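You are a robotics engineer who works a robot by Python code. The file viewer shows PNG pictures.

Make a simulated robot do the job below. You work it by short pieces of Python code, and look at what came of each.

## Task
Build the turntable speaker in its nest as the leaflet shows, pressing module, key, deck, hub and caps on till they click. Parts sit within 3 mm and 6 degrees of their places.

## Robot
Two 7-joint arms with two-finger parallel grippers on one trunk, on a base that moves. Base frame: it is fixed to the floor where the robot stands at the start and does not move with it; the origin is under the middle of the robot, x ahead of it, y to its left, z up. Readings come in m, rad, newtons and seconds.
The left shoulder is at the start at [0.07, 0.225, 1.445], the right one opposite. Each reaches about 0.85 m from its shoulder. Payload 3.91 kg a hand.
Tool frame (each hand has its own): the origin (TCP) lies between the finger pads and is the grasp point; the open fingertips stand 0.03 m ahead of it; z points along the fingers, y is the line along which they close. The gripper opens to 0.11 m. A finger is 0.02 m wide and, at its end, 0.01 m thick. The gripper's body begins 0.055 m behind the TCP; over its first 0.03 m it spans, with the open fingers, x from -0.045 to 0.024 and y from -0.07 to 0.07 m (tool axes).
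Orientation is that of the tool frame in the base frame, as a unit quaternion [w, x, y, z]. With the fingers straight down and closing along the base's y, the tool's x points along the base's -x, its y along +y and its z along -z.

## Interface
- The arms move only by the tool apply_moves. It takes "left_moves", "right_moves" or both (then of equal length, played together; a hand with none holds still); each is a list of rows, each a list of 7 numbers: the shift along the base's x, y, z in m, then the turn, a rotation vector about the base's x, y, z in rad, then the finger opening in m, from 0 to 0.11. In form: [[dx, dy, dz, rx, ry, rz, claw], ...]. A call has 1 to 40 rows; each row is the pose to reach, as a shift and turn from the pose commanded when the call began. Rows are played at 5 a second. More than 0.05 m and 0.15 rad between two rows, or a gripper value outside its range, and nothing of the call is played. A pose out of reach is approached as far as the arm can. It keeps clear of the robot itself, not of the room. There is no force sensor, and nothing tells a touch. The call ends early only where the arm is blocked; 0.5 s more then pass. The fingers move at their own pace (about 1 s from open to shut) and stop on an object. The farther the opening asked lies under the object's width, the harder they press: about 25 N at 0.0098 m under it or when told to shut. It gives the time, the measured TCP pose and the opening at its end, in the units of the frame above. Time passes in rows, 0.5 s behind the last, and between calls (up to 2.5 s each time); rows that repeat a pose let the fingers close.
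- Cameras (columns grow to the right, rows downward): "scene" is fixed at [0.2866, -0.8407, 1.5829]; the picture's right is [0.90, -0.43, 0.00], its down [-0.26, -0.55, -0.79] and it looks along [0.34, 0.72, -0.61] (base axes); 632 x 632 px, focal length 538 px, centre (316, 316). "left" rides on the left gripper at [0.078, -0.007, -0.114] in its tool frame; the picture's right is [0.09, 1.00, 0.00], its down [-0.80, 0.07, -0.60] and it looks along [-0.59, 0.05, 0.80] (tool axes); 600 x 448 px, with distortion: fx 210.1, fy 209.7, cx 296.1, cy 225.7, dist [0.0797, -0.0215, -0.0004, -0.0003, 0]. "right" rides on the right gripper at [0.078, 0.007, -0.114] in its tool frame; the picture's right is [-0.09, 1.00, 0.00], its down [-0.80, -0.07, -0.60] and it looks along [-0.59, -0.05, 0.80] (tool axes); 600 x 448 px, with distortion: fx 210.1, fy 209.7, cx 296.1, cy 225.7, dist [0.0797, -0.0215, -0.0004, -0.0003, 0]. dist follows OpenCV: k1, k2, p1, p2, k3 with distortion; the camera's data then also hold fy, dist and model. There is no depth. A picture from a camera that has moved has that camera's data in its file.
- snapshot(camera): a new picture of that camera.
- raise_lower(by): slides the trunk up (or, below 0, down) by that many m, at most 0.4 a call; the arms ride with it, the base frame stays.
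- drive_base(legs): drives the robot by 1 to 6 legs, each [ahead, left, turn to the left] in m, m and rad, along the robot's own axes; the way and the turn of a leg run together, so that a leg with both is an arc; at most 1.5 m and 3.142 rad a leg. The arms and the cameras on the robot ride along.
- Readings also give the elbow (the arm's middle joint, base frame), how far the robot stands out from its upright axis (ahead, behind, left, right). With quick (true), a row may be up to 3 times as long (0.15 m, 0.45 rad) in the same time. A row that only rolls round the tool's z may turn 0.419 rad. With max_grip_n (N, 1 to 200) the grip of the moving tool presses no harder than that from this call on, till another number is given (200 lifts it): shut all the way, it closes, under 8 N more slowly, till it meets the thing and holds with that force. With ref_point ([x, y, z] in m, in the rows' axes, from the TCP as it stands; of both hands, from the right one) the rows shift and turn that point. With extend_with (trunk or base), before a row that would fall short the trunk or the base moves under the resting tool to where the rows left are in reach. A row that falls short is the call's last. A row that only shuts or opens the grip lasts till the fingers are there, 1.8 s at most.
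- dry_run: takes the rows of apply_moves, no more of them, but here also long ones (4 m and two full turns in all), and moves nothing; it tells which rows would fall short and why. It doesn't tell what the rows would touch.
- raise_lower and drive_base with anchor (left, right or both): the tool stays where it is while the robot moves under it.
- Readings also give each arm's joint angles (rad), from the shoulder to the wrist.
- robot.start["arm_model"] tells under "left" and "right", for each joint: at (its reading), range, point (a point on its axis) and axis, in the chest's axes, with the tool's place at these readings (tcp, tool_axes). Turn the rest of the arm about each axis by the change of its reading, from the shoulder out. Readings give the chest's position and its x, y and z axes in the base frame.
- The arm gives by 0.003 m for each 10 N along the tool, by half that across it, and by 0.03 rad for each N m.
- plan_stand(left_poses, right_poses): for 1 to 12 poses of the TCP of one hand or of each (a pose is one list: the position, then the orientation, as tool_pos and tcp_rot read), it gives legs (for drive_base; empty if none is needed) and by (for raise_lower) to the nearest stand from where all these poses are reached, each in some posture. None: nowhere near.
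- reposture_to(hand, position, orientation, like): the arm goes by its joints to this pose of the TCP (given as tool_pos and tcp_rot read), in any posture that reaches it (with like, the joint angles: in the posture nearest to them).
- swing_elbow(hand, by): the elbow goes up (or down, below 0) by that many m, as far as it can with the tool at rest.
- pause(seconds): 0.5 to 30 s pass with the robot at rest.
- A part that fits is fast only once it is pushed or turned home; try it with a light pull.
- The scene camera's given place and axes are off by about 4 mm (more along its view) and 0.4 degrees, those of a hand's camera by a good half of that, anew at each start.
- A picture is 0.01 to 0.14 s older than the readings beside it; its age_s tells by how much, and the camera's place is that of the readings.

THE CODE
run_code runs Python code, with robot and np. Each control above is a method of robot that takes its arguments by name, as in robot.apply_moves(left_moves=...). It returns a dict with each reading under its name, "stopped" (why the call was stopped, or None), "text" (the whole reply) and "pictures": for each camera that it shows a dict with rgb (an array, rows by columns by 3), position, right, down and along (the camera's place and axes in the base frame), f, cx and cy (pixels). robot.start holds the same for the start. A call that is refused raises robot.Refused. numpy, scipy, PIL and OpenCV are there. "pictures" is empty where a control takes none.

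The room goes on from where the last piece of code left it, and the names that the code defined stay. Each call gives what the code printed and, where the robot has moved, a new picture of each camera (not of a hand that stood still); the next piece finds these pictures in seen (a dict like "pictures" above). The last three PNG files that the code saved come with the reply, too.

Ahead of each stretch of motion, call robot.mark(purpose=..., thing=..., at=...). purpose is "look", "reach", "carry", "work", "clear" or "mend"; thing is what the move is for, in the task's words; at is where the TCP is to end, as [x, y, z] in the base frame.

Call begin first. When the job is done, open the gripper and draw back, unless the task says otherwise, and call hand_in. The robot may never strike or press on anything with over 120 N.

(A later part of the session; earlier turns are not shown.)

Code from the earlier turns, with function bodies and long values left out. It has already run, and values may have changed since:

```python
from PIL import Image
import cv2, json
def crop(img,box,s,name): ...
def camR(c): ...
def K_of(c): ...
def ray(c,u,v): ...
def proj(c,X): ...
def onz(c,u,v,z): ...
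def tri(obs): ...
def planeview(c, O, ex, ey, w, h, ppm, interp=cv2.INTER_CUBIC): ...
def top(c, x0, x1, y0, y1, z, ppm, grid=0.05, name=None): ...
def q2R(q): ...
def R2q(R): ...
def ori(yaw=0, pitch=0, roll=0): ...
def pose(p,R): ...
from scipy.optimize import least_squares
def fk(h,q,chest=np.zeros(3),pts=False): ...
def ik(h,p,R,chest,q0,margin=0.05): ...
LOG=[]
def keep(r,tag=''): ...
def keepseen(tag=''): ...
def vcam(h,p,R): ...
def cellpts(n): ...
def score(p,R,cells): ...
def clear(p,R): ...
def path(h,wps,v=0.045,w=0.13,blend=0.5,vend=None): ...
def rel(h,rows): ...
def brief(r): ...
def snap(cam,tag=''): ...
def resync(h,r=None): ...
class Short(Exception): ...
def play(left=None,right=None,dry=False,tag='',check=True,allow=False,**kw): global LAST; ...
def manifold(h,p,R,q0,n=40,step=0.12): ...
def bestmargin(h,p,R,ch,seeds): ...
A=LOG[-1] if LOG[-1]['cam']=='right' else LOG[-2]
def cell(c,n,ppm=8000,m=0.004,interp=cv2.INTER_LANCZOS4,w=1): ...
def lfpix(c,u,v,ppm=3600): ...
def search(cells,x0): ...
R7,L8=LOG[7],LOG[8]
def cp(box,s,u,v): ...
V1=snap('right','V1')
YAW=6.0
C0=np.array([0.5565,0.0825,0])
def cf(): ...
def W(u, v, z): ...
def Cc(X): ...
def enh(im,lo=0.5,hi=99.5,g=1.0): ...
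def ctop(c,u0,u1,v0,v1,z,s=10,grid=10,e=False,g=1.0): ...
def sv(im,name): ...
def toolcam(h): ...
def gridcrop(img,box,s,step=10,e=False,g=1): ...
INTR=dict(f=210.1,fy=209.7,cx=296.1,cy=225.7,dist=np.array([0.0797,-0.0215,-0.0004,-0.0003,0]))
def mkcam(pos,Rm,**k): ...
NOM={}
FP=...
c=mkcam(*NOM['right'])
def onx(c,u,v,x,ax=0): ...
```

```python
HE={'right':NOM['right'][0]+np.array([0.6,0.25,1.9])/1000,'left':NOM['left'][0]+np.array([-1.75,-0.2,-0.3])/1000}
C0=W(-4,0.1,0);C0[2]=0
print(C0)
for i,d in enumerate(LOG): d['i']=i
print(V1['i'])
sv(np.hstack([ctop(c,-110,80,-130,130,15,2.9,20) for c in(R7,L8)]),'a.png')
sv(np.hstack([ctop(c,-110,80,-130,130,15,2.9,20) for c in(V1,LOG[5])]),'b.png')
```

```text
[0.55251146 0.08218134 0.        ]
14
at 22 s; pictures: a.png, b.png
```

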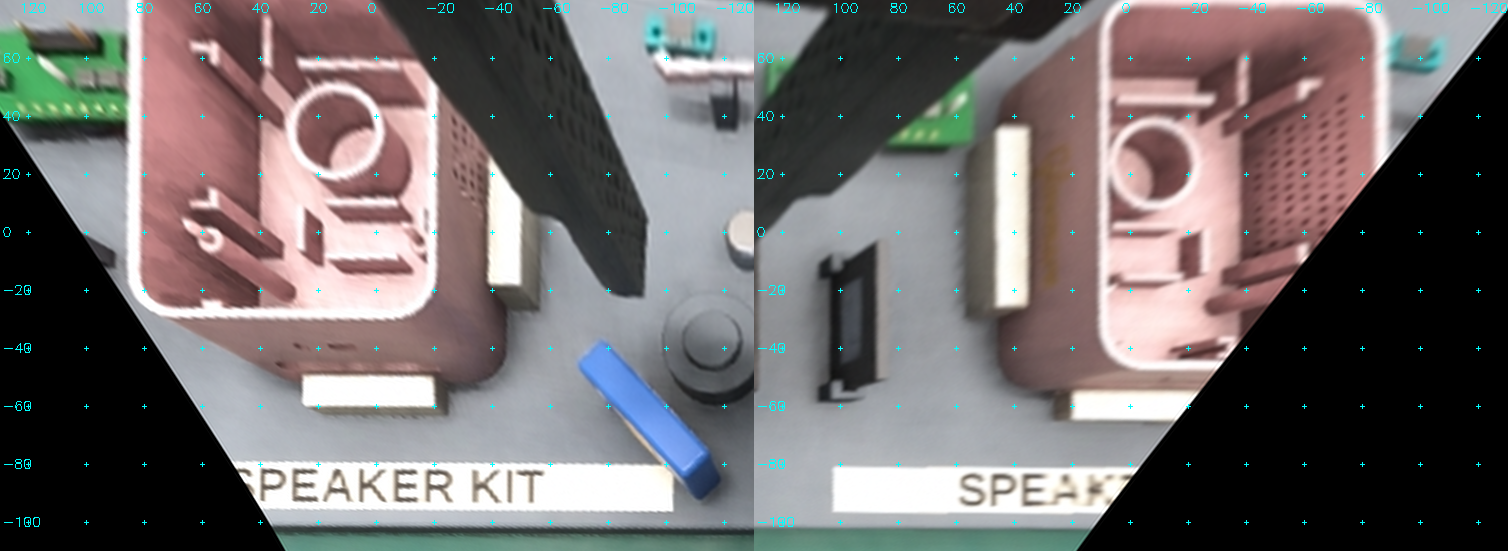

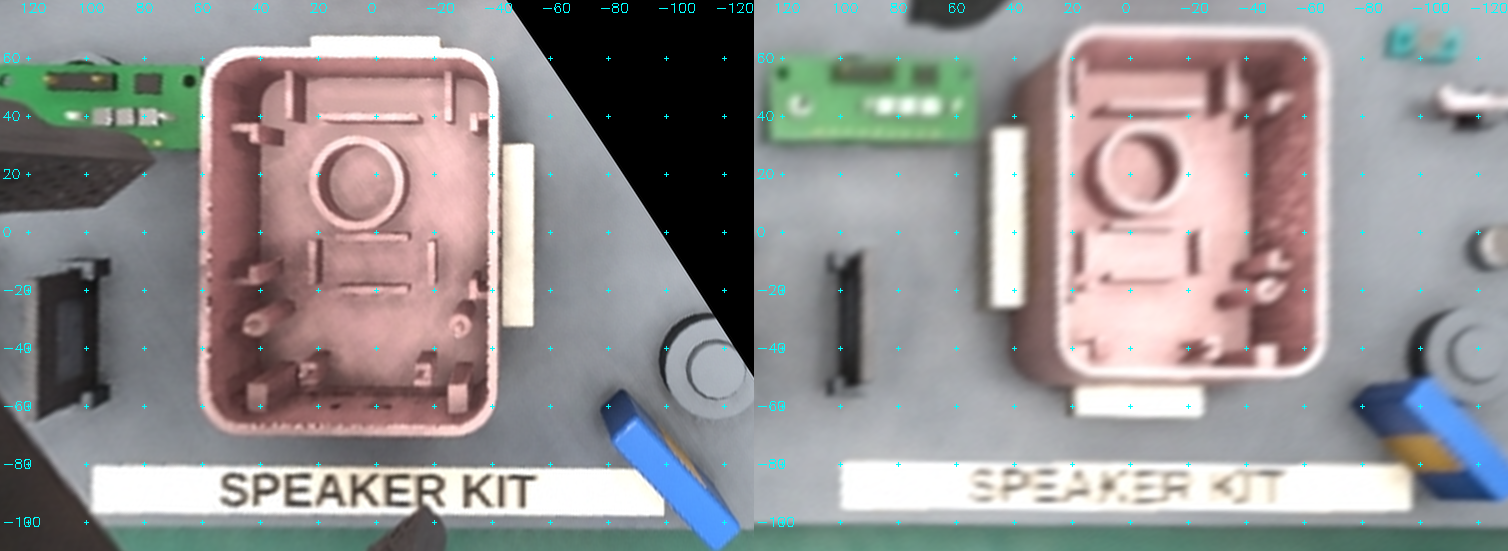

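```python
from scipy.ndimage import map_coordinates, gaussian_filter
def Wv(P):
    P=np.atleast_2d(np.array(P,float)); eu,ev=cf()
    return C0+P[:,:1]*eu/1000+P[:,1:2]*ev/1000+np.c_[np.zeros((len(P),2)),0.8+P[:,2]/1000]
def rot2(a): a=np.radians(a); return np.array([[np.cos(a),-np.sin(a)],[np.sin(a),np.cos(a)]])
def seg(a,b,z,n,nrm):
    t=(np.arange(n)+.5)/n; P=np.outer(1-t,a)+np.outer(t,b)
    return np.c_[P,np.full(n,z)],np.tile(np.r_[nrm,0.],(n,1))
def cat(L): return np.vstack([l[0] for l in L]),np.vstack([l[1] for l in L])
def place(PN,cu,cv,ang):
    P,N=PN[0].copy(),PN[1].copy();R=rot2(ang);P[:,:2]=P[:,:2]@R.T+[cu,cv];N[:,:2]=N[:,:2]@R.T;return P,N
def rect(cu,cv,a,b,z,na=8,nb=8,ang=0,m=1.0,sides='FBLR',r=0):
    # half sizes a (along u), b (along v); outward normals
    L=[];m=max(m,r)
    if 'B' in sides: L.append(seg([a,-b+m],[a,b-m],z,nb,[1,0]))
    if 'F' in sides: L.append(seg([-a,-b+m],[-a,b-m],z,nb,[-1,0]))
    if 'L' in sides: L.append(seg([-a+m,b],[a-m,b],z,na,[0,1]))
    if 'R' in sides: L.append(seg([-a+m,-b],[a-m,-b],z,na,[0,-1]))
    return place(cat(L),cu,cv,ang)
def circ(cu,cv,r,z,n=32,a0=0,a1=360):
    t=np.radians(a0+(a1-a0)*(np.arange(n)+.5)/n);N=np.c_[np.cos(t),np.sin(t),0*t];return N*r+[cu,cv,z],N
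def flip(PN): return PN[0],-PN[1]
def gmask(h,w):
    c=mkcam(HE[h],NOM[h][1]);m=np.zeros((448,600),np.uint8)
    for s in(-1,1):
        for z0,z1,t in((0.031,0.0,0.010),(0.004,-0.06,0.015)):
            G=[[x,s*(w/2+y),z] for x in(-.0105,.0105) for y in(-0.001,t) for z in(z0,z1)]
            cv2.fillConvexPoly(m,cv2.convexHull(proj(c,G).round().astype(np.int32)),1)
    poly=[(45,420),(108,305),(138,258),(460,242),(480,295),(560,410),(550,447),(60,447)] if h=='right' else [(38,385),(103,265),(135,230),(452,254),(477,298),(542,400),(530,447),(60,447)]
    cv2.fillPoly(m,[np.array(poly)],1);return cv2.dilate(m,np.ones((3,3),np.uint8))
def base_pose(d):
    Rm=camR(d);U,_,Vt=np.linalg.svd(Rm);Rm=U@Vt;p=np.array(d['position'],float)
    if d['cam']!='scene':
        Rt=Rm.T@NOM[d['cam']][1];p=p+Rt@(HE[d['cam']]-NOM[d['cam']][0])
    return p,Rm
def withx(d,x):
    p,Rm=d['base'];c=dict(d);Rm=Rm@cv2.Rodrigues(np.radians(np.array(x[3:6],float)))[0].T
    c.update(position=p+np.array(x[:3])/1000,right=Rm[0],down=Rm[1],along=Rm[2]);return c
def prep(d):
    if 'base' not in d:
        d['base']=base_pose(d);d['x']=np.zeros(6)
        d['mask']=gmask(d['cam'],d['w']) if d['cam']!='scene' else np.zeros((632,632),np.uint8)
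    return d
def cam(d): prep(d); return withx(d,d['x'])
def chan(d,ch):
    key='ch_'+str(ch)
    if key not in d:
        a=np.array(d['rgb'],float); w=np.array([1/3,1/3,1/3]) if ch is None else np.array(ch,float)
        d[key]=gaussian_filter(a@w,0.5)
    return d[key]
def measure(d,c,P,N,rng_=3,ch=None,pol=1,thr=6,usemask=True):
    # pol=1: brighter inside (against the normal)
    X=Wv(P);u=proj(c,X)
    T=np.cross(N,[0,0,1.]) if N.shape[1]==3 else N[:,3:]
    t=proj(c,Wv(P+0.2*T))-u;t/=np.linalg.norm(t,axis=1,keepdims=True)+1e-12
    n=np.c_[t[:,1],-t[:,0]];s=np.sign(((proj(c,Wv(P+0.2*N[:,:3]))-u)*n).sum(1));n*=s[:,None]
    H,Wd=d['mask'].shape
    ok=(u[:,0]>4)&(u[:,0]<Wd-5)&(u[:,1]>4)&(u[:,1]<H-5)
    ui=np.clip(u.round().astype(int),0,[Wd-1,H-1])
    if usemask: ok&=d['mask'][ui[:,1],ui[:,0]]==0
    ss=np.arange(-rng_-.5,rng_+.51,.125);I=chan(d,ch);prof=0
    for k in(-1,0,1):
        Q=u[:,None,:]+ss[None,:,None]*n[:,None,:]+k*t[:,None,:]
        prof=prof+map_coordinates(I,[Q[...,1],Q[...,0]],order=3,prefilter=True,mode='nearest')/3
    g=-(prof[:,8:]-prof[:,:-8]);sg=ss[4:-4]
    g=np.abs(g) if pol==0 else g*pol
    j=g.argmax(1);gm=g[np.arange(len(g)),j]
    ok&=(gm>thr)&(j>0)&(j<len(sg)-1)
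    return u+sg[j][:,None]*n,n,ok,gm
def draw(d,c,PNs,box=None,s=4,col=(255,0,0),obs=None,e=False):
    H,Wd=np.array(d['rgb']).shape[:2];box=box or (0,0,Wd,H)
    im=gridcrop(d['rgb'],box,s,0,e).copy()
    for P,N in PNs:
        for p in proj(c,Wv(P)):
            if p[0]>-100: cv2.circle(im,(int((p[0]-box[0]+.5)*s),int((p[1]-box[1]+.5)*s)),1,col,-1)
    return im
M=dict(zt=12.,lu=-88.5,lv=0.,la=7.7,lb=99.,zn=21.,nf=61.5,nw=4.7,nl=21.5,ns=48.5,nsl=30.,nu=0.,nv=0.,ra=56.,rb=43.,zr=46.,rt=2.9,ru=0.,rv=0.,rang=0.,nang=0.)
def landmarks(M,rim=True):
    L=[rect(M['lu'],M['lv'],M['la'],M['lb'],M['zt'],4,40,M['nang'],m=2)]
    for s in(-1,1):
        L.append(place(rect(s*M['nf'],0,M['nw'],M['nl'],M['zn'],3,10,m=2),M['nu'],M['nv'],M['nang']))
        L.append(place(rect(0,s*M['ns'],M['nsl'],M['nw'],M['zn'],12,3,m=2),M['nu'],M['nv'],M['nang']))
    if rim:
        L.append(rect(M['ru'],M['rv'],M['ra'],M['rb'],M['zr'],20,14,M['rang'],r=14))
        L.append(flip(rect(M['ru'],M['rv'],M['ra']-M['rt'],M['rb']-M['rt'],M['zr'],20,14,M['rang'],r=11)))
    return L
def vis_case(c,P,ztop=None):
    # False where the case body hides the point
    cp_=Cc(c['position']);ztop=ztop or M['zr'];t=np.linspace(0,1,25)[None,1:]*((ztop-P[:,2])/(cp_[2]-P[:,2]))[:,None]
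    Q=P[:,None,:]+t[...,None]*(cp_-P)[:,None,:]
    ins=(np.abs(Q[...,0])<M['ra']+1)&(np.abs(Q[...,1])<M['rb']+1)
    return ~(ins.any(1)&(P[:,2]<ztop-1))
views=[prep(LOG[i]) for i in(4,5,7,8,14)]
sv(np.vstack([np.hstack([draw(d,cam(d),landmarks(M),b,3) for d,b in pair]) for pair in[[(R7,(350,60,600,260)),(L8,(0,50,250,250))],[(V1,(180,30,430,230)),(LOG[5],(20,30,270,230))]]]),'a.png')
```

```text
at 22 s; pictures: a.png
```

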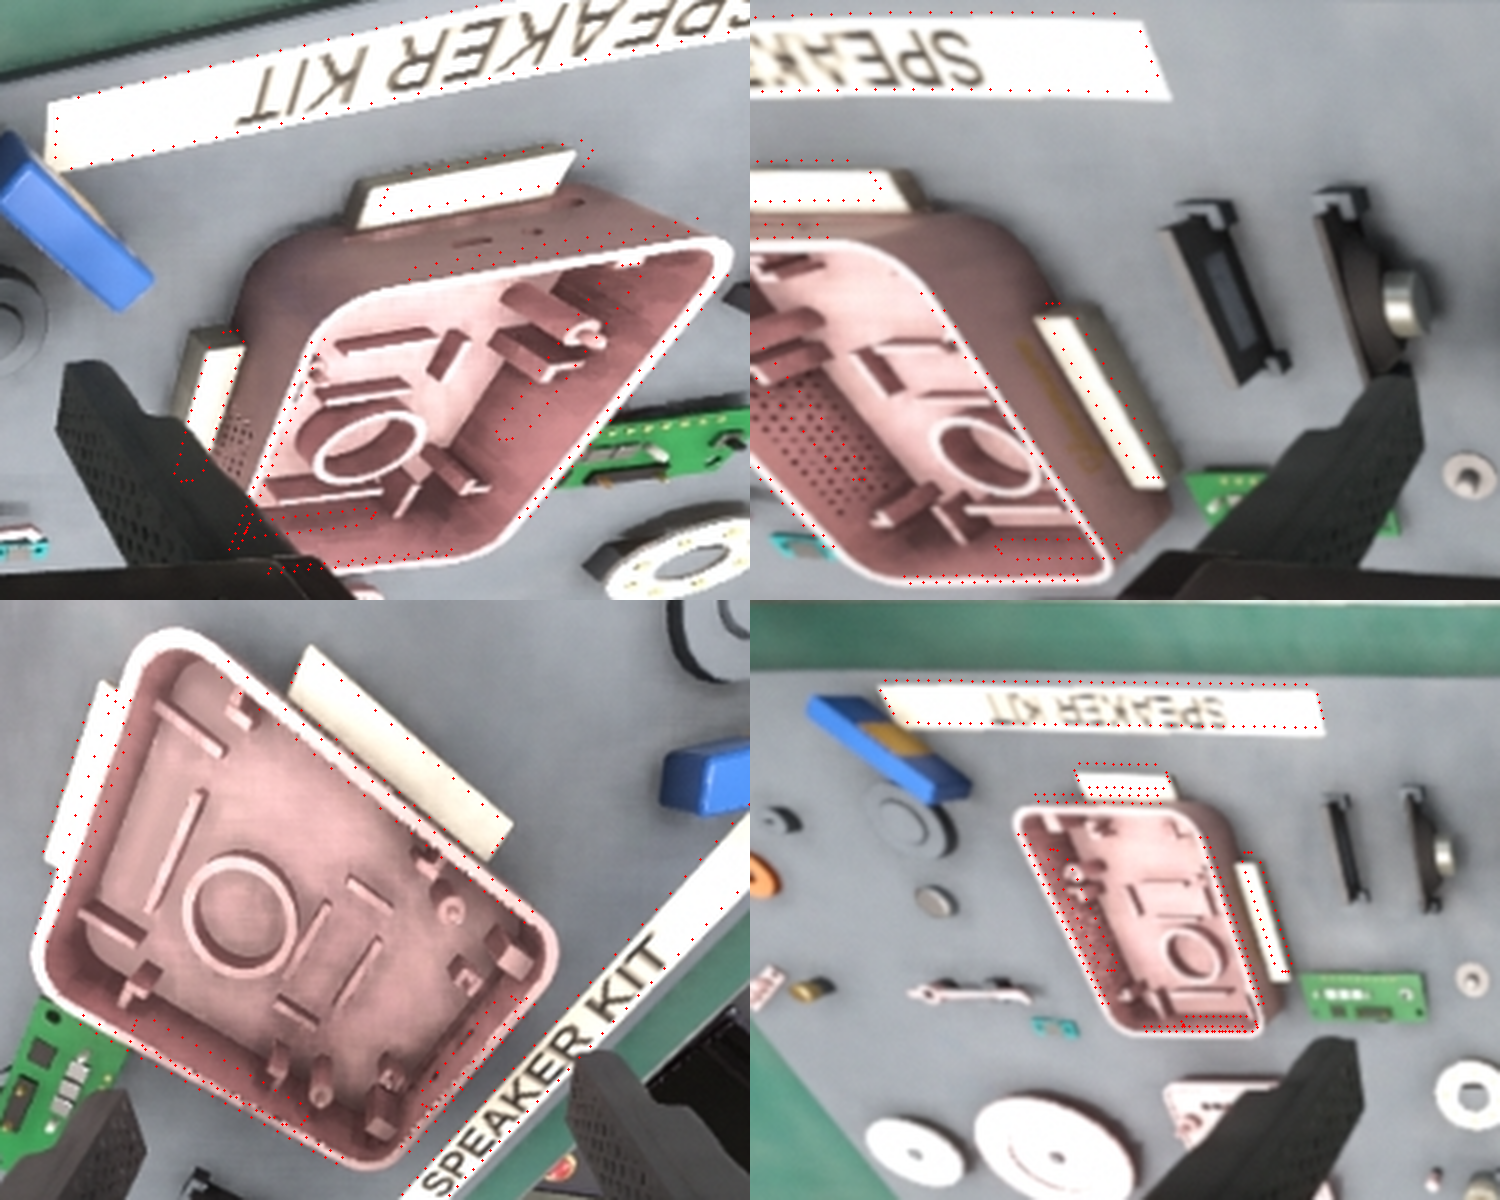

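```python
def BA(views,M,free,fn=landmarks,ranges=(6,4,2.5,1.5,1.5),sp=1.3,sr=0.22,fixcam=False,verbose=True,prior={}):
    M=dict(M)
    for rg in ranges:
        P,N=cat(fn(M));O=[]
        for d in views:
            c=cam(d);o,n,ok,g=measure(d,c,P,N,rg,thr=10)
            if fn is landmarks: ok&=vis_case(c,P)
            O.append((o,n,ok))
        def res(z):
            m=dict(M);m.update(zip(free,z[:len(free)]));P,N=cat(fn(m));X=Wv(P);out=[];pr=[]
            for k,d in enumerate(views):
                x=z[len(free)+7*k:len(free)+7*k+7];o,n,ok=O[k]
                e=((proj(withx(d,x),X[ok])-o[ok])*n[ok]).sum(1)+x[6]
                s=max(0.35,rg/5);out.append(np.sign(e)*np.sqrt(np.log1p((e/s)**2))*s/0.5)
                pr.append(np.r_[x[:3]/sp,x[3:6]/sr,x[6]/0.2])
            pr.append([(m[k]-v[0])/v[1] for k,v in prior.items()])
            return np.concatenate(out+pr)
        z0=np.r_[[M[k] for k in free],np.concatenate([np.r_[d['x'],d.get('bias',0)] for d in views])]
        s=least_squares(res,z0,max_nfev=25);z=s.x
        M.update(zip(free,z[:len(free)]))
        for k,d in enumerate(views): d['x']=z[len(free)+7*k:len(free)+7*k+6].copy();d['bias']=z[len(free)+7*k+6]
    if verbose:
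        P,N=cat(fn(M))
        for k,d in enumerate(views):
            o,n,ok=O[k];e=((proj(cam(d),Wv(P[ok]))-o[ok])*n[ok]).sum(1)+d['bias']
            print(d['i'],d['cam'],np.round(d['x'],2),'bias %.2f n %d med %.2f'%(d['bias'],ok.sum(),np.median(np.abs(e))))
        if free: print({k:round(float(M[k]),2) for k in free})
    return M
M.update(zr=48,zn=19)
free=[k for k in M]
M=BA(views,M,free)
sv(np.vstack([np.hstack([draw(d,cam(d),landmarks(M),b,3) for d,b in pair]) for pair in[[(R7,(350,60,600,260)),(L8,(0,50,250,250))],[(V1,(180,30,430,230)),(LOG[5],(20,30,270,230))]]]),'a.png')
```

```text
4 right [ 0.63  0.58 -1.06 -0.04  0.02 -0.05] bias 0.14 n 131 med 0.12
5 left [-1.   -0.14 -0.23 -0.08  0.15 -0.04] bias 0.07 n 139 med 0.10
7 right [-0.72 -0.88  0.24 -0.09  0.11  0.03] bias 0.09 n 89 med 0.09
8 left [-0.45 -0.1   0.48 -0.05  0.02 -0.1 ] bias -0.08 n 70 med 0.12
14 right [ 1.54  0.54  0.57  0.09 -0.22 -0.03] bias 0.00 n 108 med 0.01
{'zt': 10.27, 'lu': -88.37, 'lv': -1.56, 'la': 8.19, 'lb': 100.39, 'zn': 19.2, 'nf': 78.72, 'nw': -12.07, 'nl': 23.33, 'ns': 63.41, 'nsl': 31.38, 'nu': 2.06, 'nv': -2.57, 'ra': 58.61, 'rb': 62.96, 'zr': 42.36, 'rt': 6.22, 'ru': 35.85, 'rv': 14.35, 'rang': -2.36, 'nang': -0.33}
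at 22 s; pictures: a.png
```

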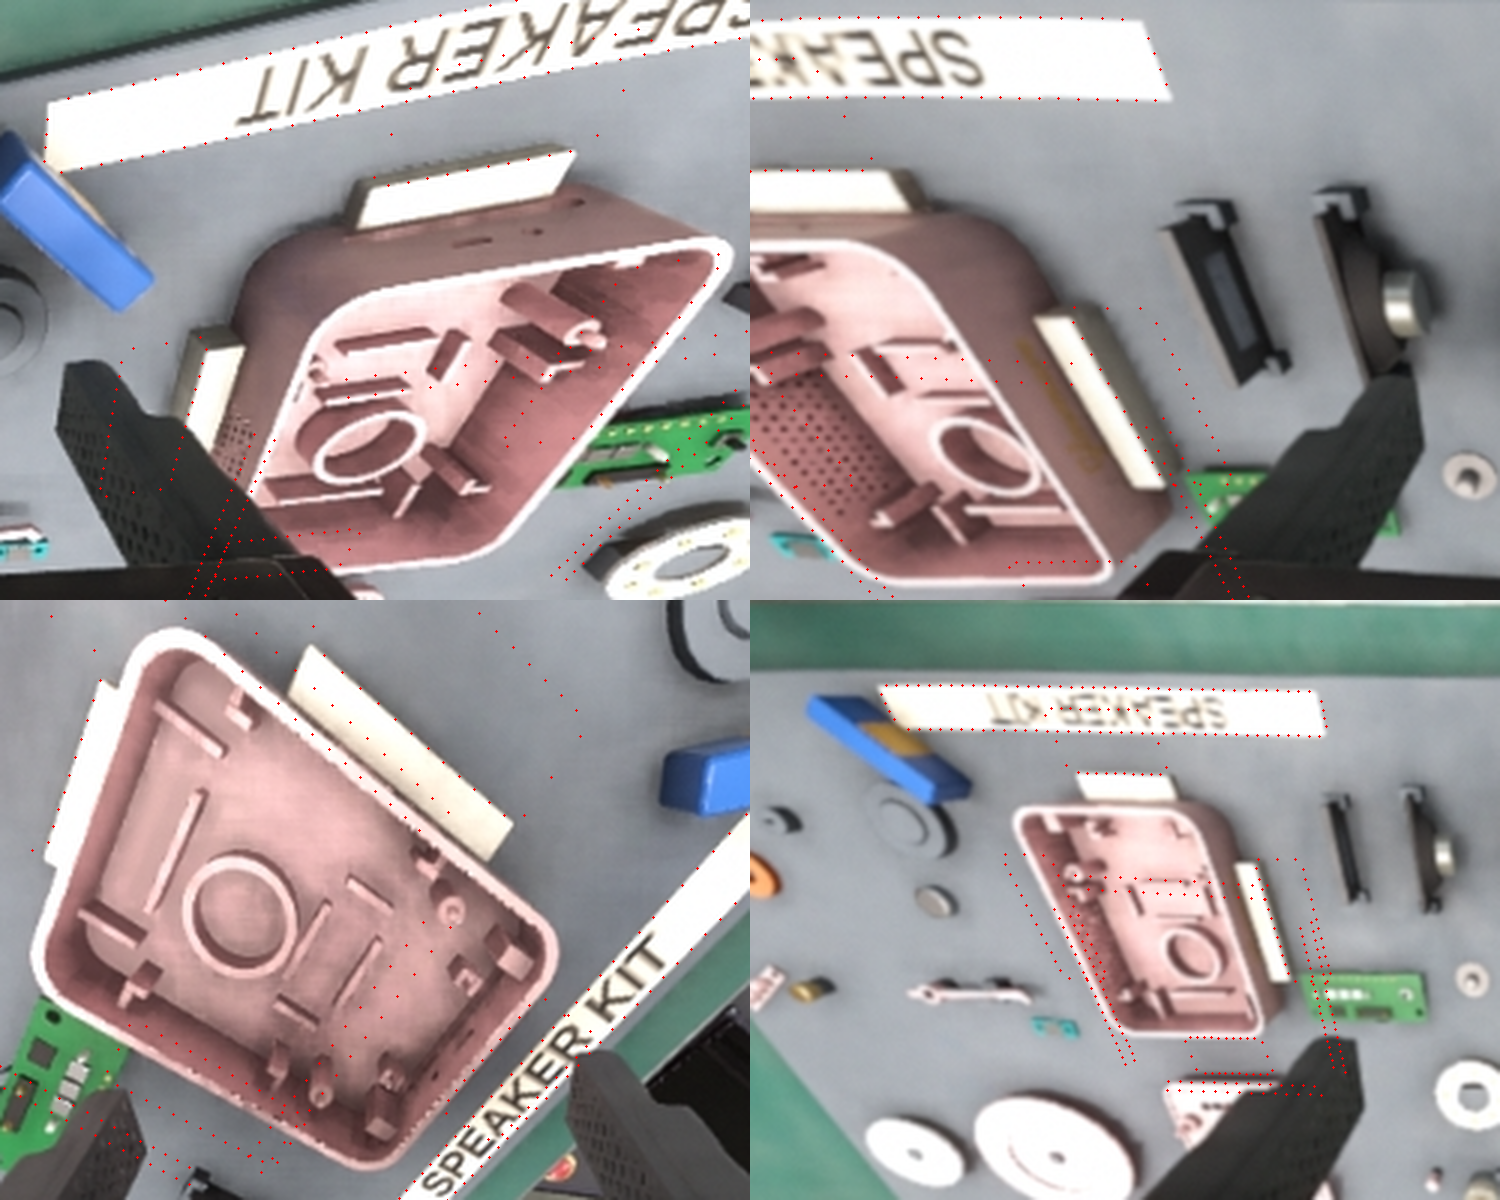

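```python
def irls(fun,z0,scale,iters=8,eps=1e-3):
    # fun returns (data residuals, prior residuals)
    z=np.array(z0,float)
    for it in range(iters):
        e,p=fun(z);J=np.zeros((len(e)+len(p),len(z)))
        for k in range(len(z)):
            z2=z.copy();z2[k]+=eps;e2,p2=fun(z2);J[:,k]=np.r_[e2-e,p2-p]/eps
        w=np.r_[1/np.sqrt(1+(e/scale)**2)/0.6,np.ones(len(p))]
        Jw=J*w[:,None];H=Jw.T@Jw+1e-6*np.eye(len(z));dz=-np.linalg.solve(H,Jw.T@(np.r_[e,p]*w));z+=dz
        if np.abs(dz).max()<2e-3: break
    return z,np.sqrt(np.diag(np.linalg.inv(H)))
def BA(views,M,free,fn=None,ranges=(5,3,2,1.5),sp=1.3,sr=0.22,verbose=True,prior={}):
    M=dict(M);fn=fn or landmarks
    for rg in ranges:
        P,N=cat(fn(M));O=[];M0=dict(M)
        for d in views:
            c=cam(d);o,n,ok,g=measure(d,c,P,N,rg,thr=10)
            ok&=vis_case(c,P);O.append((o,n,ok))
        def res(z):
            m=dict(M);m.update(zip(free,z[:len(free)]));P,N=cat(fn(m));X=Wv(P);out=[];pr=[]
            for k,d in enumerate(views):
                x=z[len(free)+7*k:len(free)+7*k+7];o,n,ok=O[k]
                out.append(((proj(withx(d,x),X[ok])-o[ok])*n[ok]).sum(1)+x[6] if ok.any() else np.zeros(0))
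                f=4 if d['cam']=='scene' else 1
                pr.append(np.r_[x[:3]/sp/f,x[3:6]/sr/min(f,2),x[6]/0.2])
            pr.append([(m[k]-v[0])/v[1] for k,v in prior.items()]);pr.append([(m[k]-M0[k])/3 for k in free])
            return np.concatenate(out),np.concatenate(pr)
        z0=np.r_[[M[k] for k in free],np.concatenate([np.r_[d['x'],d.get('bias',0)] for d in views])]
        z,sd=irls(res,z0,max(0.35,rg/4))
        M.update(zip(free,z[:len(free)]))
        for k,d in enumerate(views): d['x']=z[len(free)+7*k:len(free)+7*k+6].copy();d['bias']=z[len(free)+7*k+6]
    if verbose:
        P,N=cat(fn(M))
        for k,d in enumerate(views):
            o,n,ok=O[k];e=((proj(cam(d),Wv(P[ok]))-o[ok])*n[ok]).sum(1)+d['bias']
            print(d['i'],d['cam'],np.round(d['x'],2),'bias %.2f n %d med %.2f'%(d['bias'],ok.sum(),np.median(np.abs(e))))
        if free: print({k:round(float(M[k]),2) for k in free})
    return M
M=dict(zt=10.3,lu=-88.4,lv=-1.5,la=8.2,lb=100.4,zn=20.,nf=62.,nw=5,nl=23,ns=49,nsl=31,nu=2.,nv=-1.5,ra=57.,rb=44.,zr=45.,rt=2.9,ru=2.,rv=-1.,rang=-0.3,nang=-0.3)
M=BA(views,M,list(M))
sv(np.vstack([np.hstack([draw(d,cam(d),landmarks(M),b,3) for d,b in pair]) for pair in[[(R7,(350,60,600,260)),(L8,(0,50,250,250))],[(V1,(180,30,430,230)),(LOG[5],(20,30,270,230))]]]),'a.png')
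```

```text
4 right [ 0.69  0.38 -0.54 -0.1  -0.02 -0.03] bias 0.20 n 217 med 0.10
5 left [-1.06  0.35  0.3  -0.1   0.16 -0.02] bias 0.30 n 246 med 0.12
7 right [-0.4   0.61 -0.73 -0.06  0.04  0.07] bias 0.24 n 173 med 0.14
8 left [-0.34 -0.46  0.99 -0.19  0.01 -0.13] bias 0.14 n 152 med 0.15
14 right [ 1.09 -0.87 -0.02  0.06 -0.15 -0.  ] bias 0.08 n 240 med 0.08
{'zt': 11.37, 'lu': -88.37, 'lv': -1.47, 'la': 8.02, 'lb': 99.33, 'zn': 20.35, 'nf': 60.88, 'nw': 5.05, 'nl': 21.42, 'ns': 46.55, 'nsl': 30.21, 'nu': 1.43, 'nv': -3.58, 'ra': 55.24, 'rb': 42.5, 'zr': 46.69, 'rt': 2.79, 'ru': 1.91, 'rv': -2.0, 'rang': -0.3, 'nang': -0.3}
at 22 s; pictures: a.png
```

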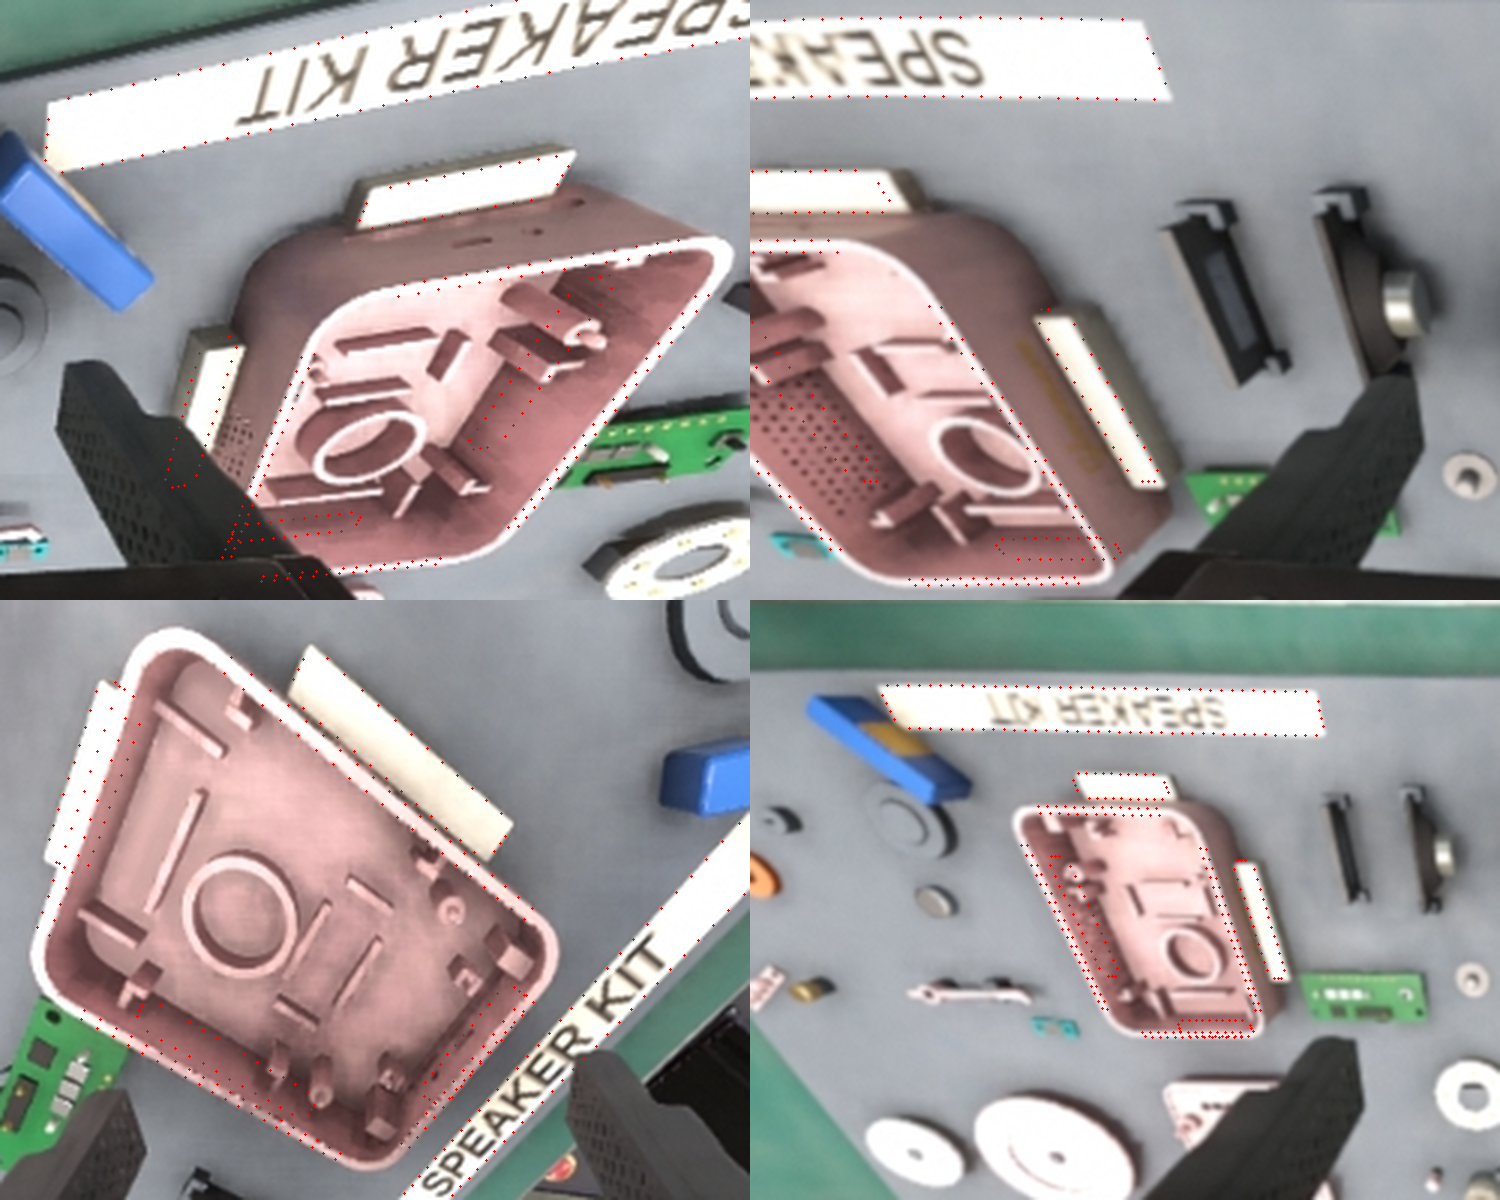

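```python
M.update(nv=-1.9,ns=48.2,nu=1.9,nf=61.2,nl=21.6,nsl=30.6)
M=BA(views,M,list(M),ranges=(2.5,2,1.5,1.5))
def recenter():
    global C0,YAW
    du,dv,da=M['ru'],M['rv'],M['rang'];Rm=rot2(-da)
    for a,b in(('lu','lv'),('nu','nv')): M[a],M[b]=Rm@[M[a]-du,M[b]-dv]
    C0=W(du,dv,0);C0[2]=0;YAW+=da;M['nang']-=da;M.update(ru=0.,rv=0.,rang=0.)
recenter();print(C0,YAW,{k:round(float(v),2) for k,v in M.items()})
def sweep(vs,box,zs,s=8,name='a.png',grid=5,e=True):
    sv(np.vstack([np.hstack([ctop(cam(d),*box,z,s,grid,e) for d in vs]) for z in zs]),name)
sweep([V1,R7,L8],(-58,58,-45,45),[37],5.5,'a.png',10)
sweep([V1,R7,L8],(-58,58,-45,45),[27],5.5,'b.png',10)
sweep([V1,R7,L8],(-58,58,-45,45),[18],5.5,'c.png',10)
```

```text
4 right [ 0.66  0.34 -0.46 -0.1  -0.02 -0.03] bias 0.21 n 218 med 0.13
5 left [-0.9   0.36  0.18 -0.11  0.19 -0.02] bias 0.31 n 259 med 0.18
7 right [-0.43  0.6  -0.68 -0.06  0.05  0.06] bias 0.25 n 174 med 0.13
8 left [-0.41 -0.45  0.96 -0.19  0.02 -0.11] bias 0.15 n 152 med 0.15
14 right [ 1.05 -0.86  0.02  0.06 -0.17  0.  ] bias 0.08 n 243 med 0.07
{'zt': 11.27, 'lu': -88.39, 'lv': -1.47, 'la': 8.01, 'lb': 99.36, 'zn': 20.07, 'nf': 60.94, 'nw': 5.04, 'nl': 21.43, 'ns': 46.9, 'nsl': 30.26, 'nu': 1.5, 'nv': -3.24, 'ra': 55.25, 'rb': 42.51, 'zr': 46.63, 'rt': 2.78, 'ru': 1.91, 'rv': -1.99, 'rang': -0.28, 'nang': -0.3}
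[0.5546164 0.0804065 0.       ] 5.72116698714355 {'zt': 11.27, 'lu': -90.3, 'lv': 0.08, 'la': 8.01, 'lb': 99.36, 'zn': 20.07, 'nf': 60.94, 'nw': 5.04, 'nl': 21.43, 'ns': 46.9, 'nsl': 30.26, 'nu': -0.4, 'nv': -1.26, 'ra': 55.25, 'rb': 42.51, 'zr': 46.63, 'rt': 2.78, 'ru': 0.0, 'rv': 0.0, 'rang': 0.0, 'nang': -0.02}
at 22 s; pictures: a.png, b.png, c.png
```

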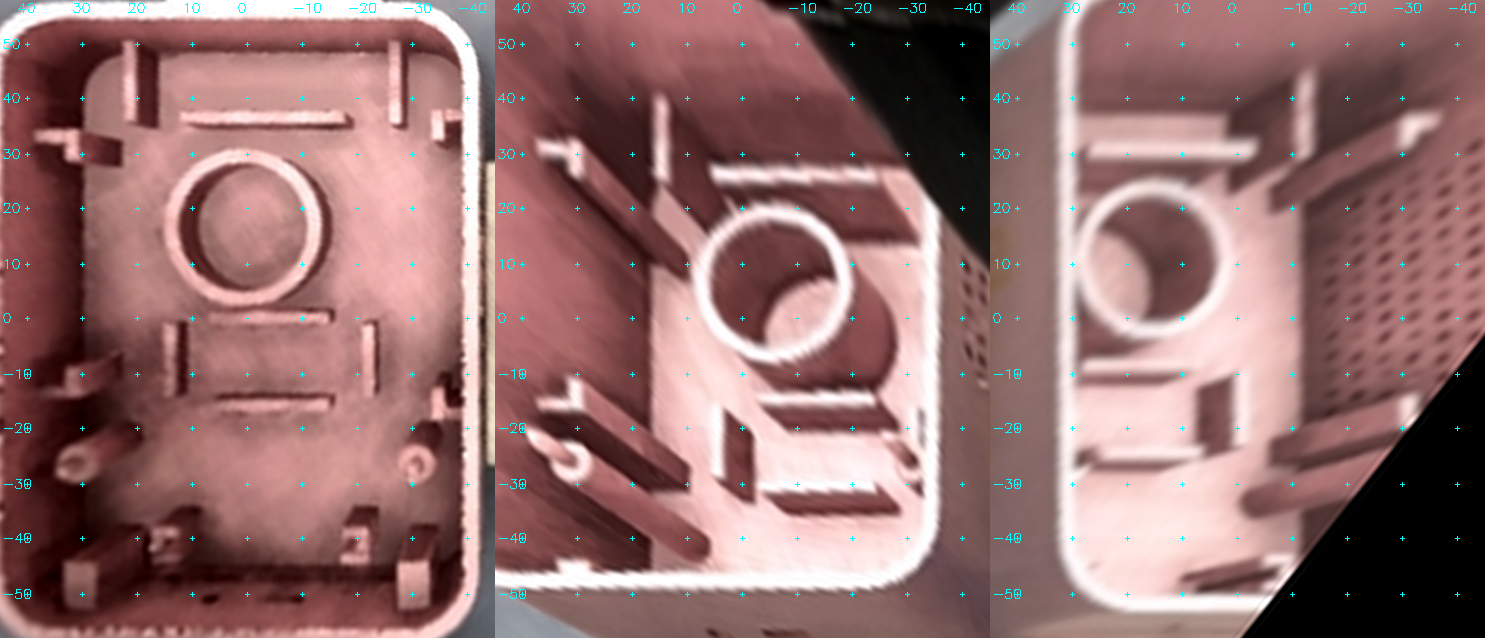

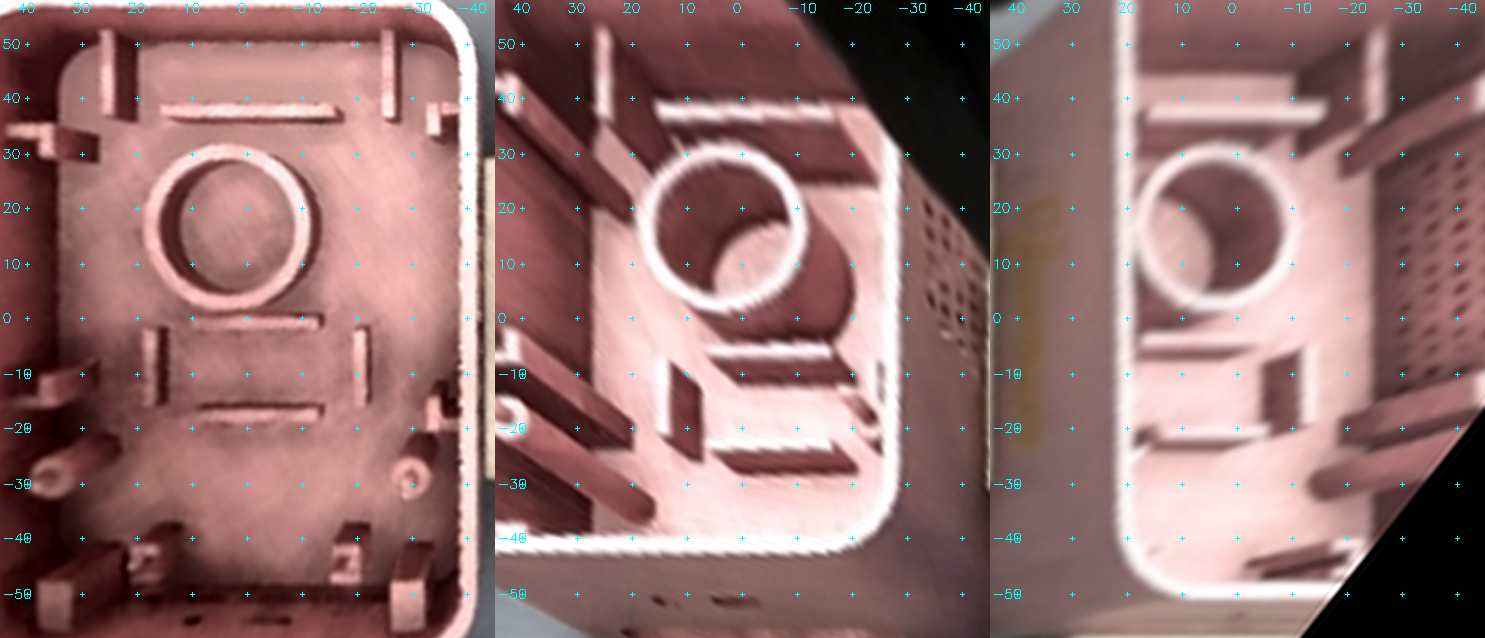

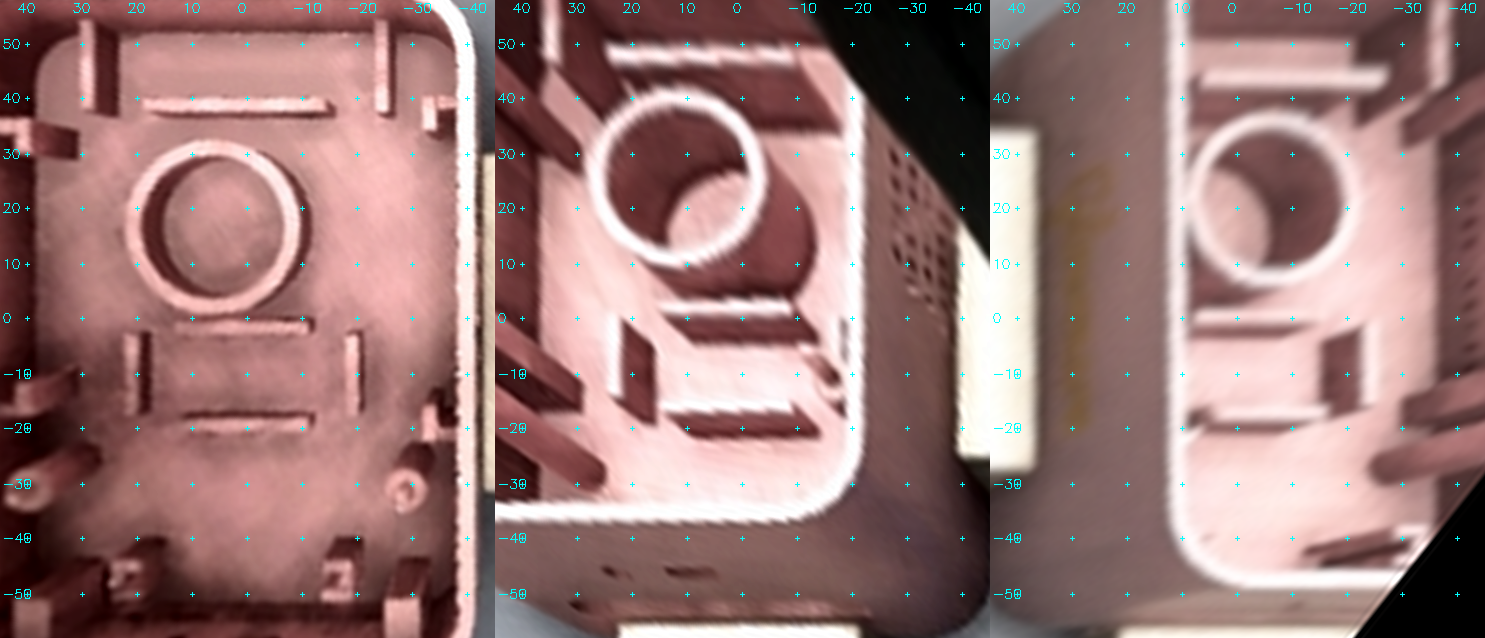

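```python
def landmarks(M,rim=True):
    L=[rect(M['lu'],M['lv'],M['la'],M['lb'],M['zt'],4,40,M['nang'],m=2)]
    for s,k in((-1,'a'),(1,'b')):
        L.append(place(rect(s*M['nf'],0,M['nw'],M['nl'],M['zn'],3,10,m=2),M['nu'],M['nv'],M['nang']))
        L.append(place(rect(0,s*M['ns'],M['nsl'],M['nw'],M['zs'],12,3,m=2),M['nu'],M['nv'],M['nang']))
    if rim:
        L.append(rect(M['ru'],M['rv'],M['ra'],M['rb'],M['zr'],20,14,M['rang'],r=14))
        L.append(flip(rect(M['ru'],M['rv'],M['ra']-M['rt'],M['rb']-M['rt'],M['zr'],20,14,M['rang'],r=11)))
    return L
M.update(zs=23.5,zn=23.,ns=48,nv=0,nu=0,nf=60.8,nsl=30,nl=21)
M=BA(views,M,list(M),ranges=(3,2,1.5,1.5))
sv(np.vstack([np.hstack([draw(d,cam(d),landmarks(M),b,3) for d,b in pair]) for pair in[[(R7,(350,60,600,260)),(L8,(0,50,250,250))],[(V1,(180,30,430,230)),(LOG[5],(20,30,270,230))]]]),'a.png')
```

```text
4 right [ 0.73  0.3  -0.72 -0.08 -0.04 -0.03] bias 0.19 n 232 med 0.08
5 left [-1.06  0.38  0.49 -0.11  0.14 -0.03] bias 0.31 n 266 med 0.07
7 right [-0.44  0.69 -0.86 -0.05 -0.02  0.07] bias 0.22 n 197 med 0.14
8 left [-0.33 -0.53  0.78 -0.26 -0.01 -0.12] bias 0.24 n 174 med 0.14
14 right [ 1.09 -0.85  0.3  -0.   -0.18  0.  ] bias 0.09 n 237 med 0.09
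{'zt': 11.58, 'lu': -90.21, 'lv': -0.03, 'la': 8.0, 'lb': 99.28, 'zn': 18.64, 'nf': 61.01, 'nw': 4.95, 'nl': 21.68, 'ns': 48.25, 'nsl': 29.55, 'nu': 0.08, 'nv': -0.13, 'ra': 55.24, 'rb': 42.48, 'zr': 46.85, 'rt': 2.76, 'ru': 0.05, 'rv': -0.15, 'rang': -0.02, 'nang': -0.05, 'zs': 24.75}
at 22 s; pictures: a.png
```

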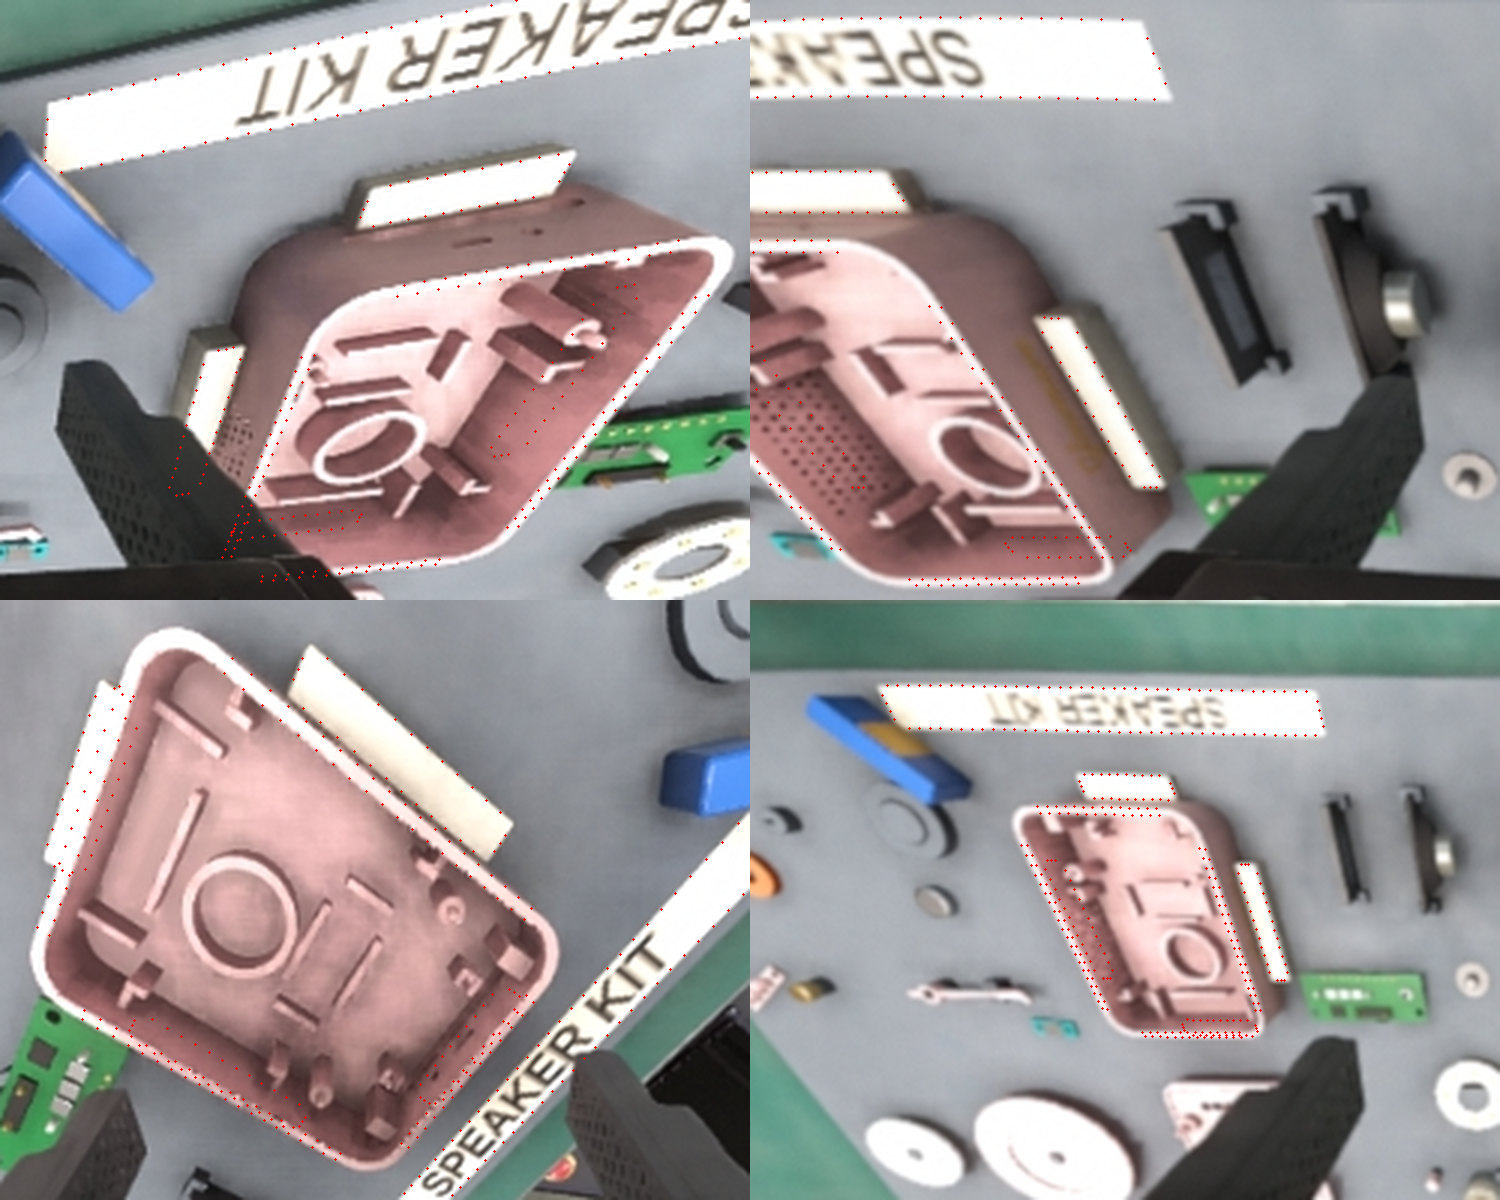

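```python
recenter()
for d in views: print(d['i'],np.round(Cc(cam(d)['position']),1))
def row(specs,name,s=14,grid=5,g=1.0):
    ims=[ctop(cam(d),*box,z,s,grid,True,g) for d,box,z in specs];H=max(i.shape[0] for i in ims)
    im=np.hstack([np.pad(i,((0,H-i.shape[0]),(0,4),(0,0))) for i in ims])
    if name: sv(im,name)
    return im
def rows_(L,name,s=14,grid=5,g=1.0):
    ims=[row(l,None,s,grid,g) for l in L];Wd=max(i.shape[1] for i in ims)
    sv(np.vstack([np.pad(i,((0,4),(0,Wd-i.shape[1]),(0,0))) for i in ims]),name)
rows_([[(V1,(-58,-30,-45,45),29)],[(V1,(-58,-20,-45,45),37)]],'a.png',16,g=.7)
rows_([[(d,(-22,40,22,46),35) for d in(V1,R7)]+[(d,(-22,40,-46,-22),35) for d in(V1,L8)]],'b.png',15)
rows_([[(d,(-58,-30,-35,-5),z) for d in(V1,L8,LOG[5])] for z in(29,26)],'c.png',16)
```

```text
4 [-177.4  -96.8  344.1]
5 [-91.2 224.3 396.6]
7 [-146.5 -144.5  187.8]
8 [-93.8 223.5 218.7]
14 [ 16.3 -48.3 207.7]
at 22 s; pictures: a.png, b.png, c.png
```

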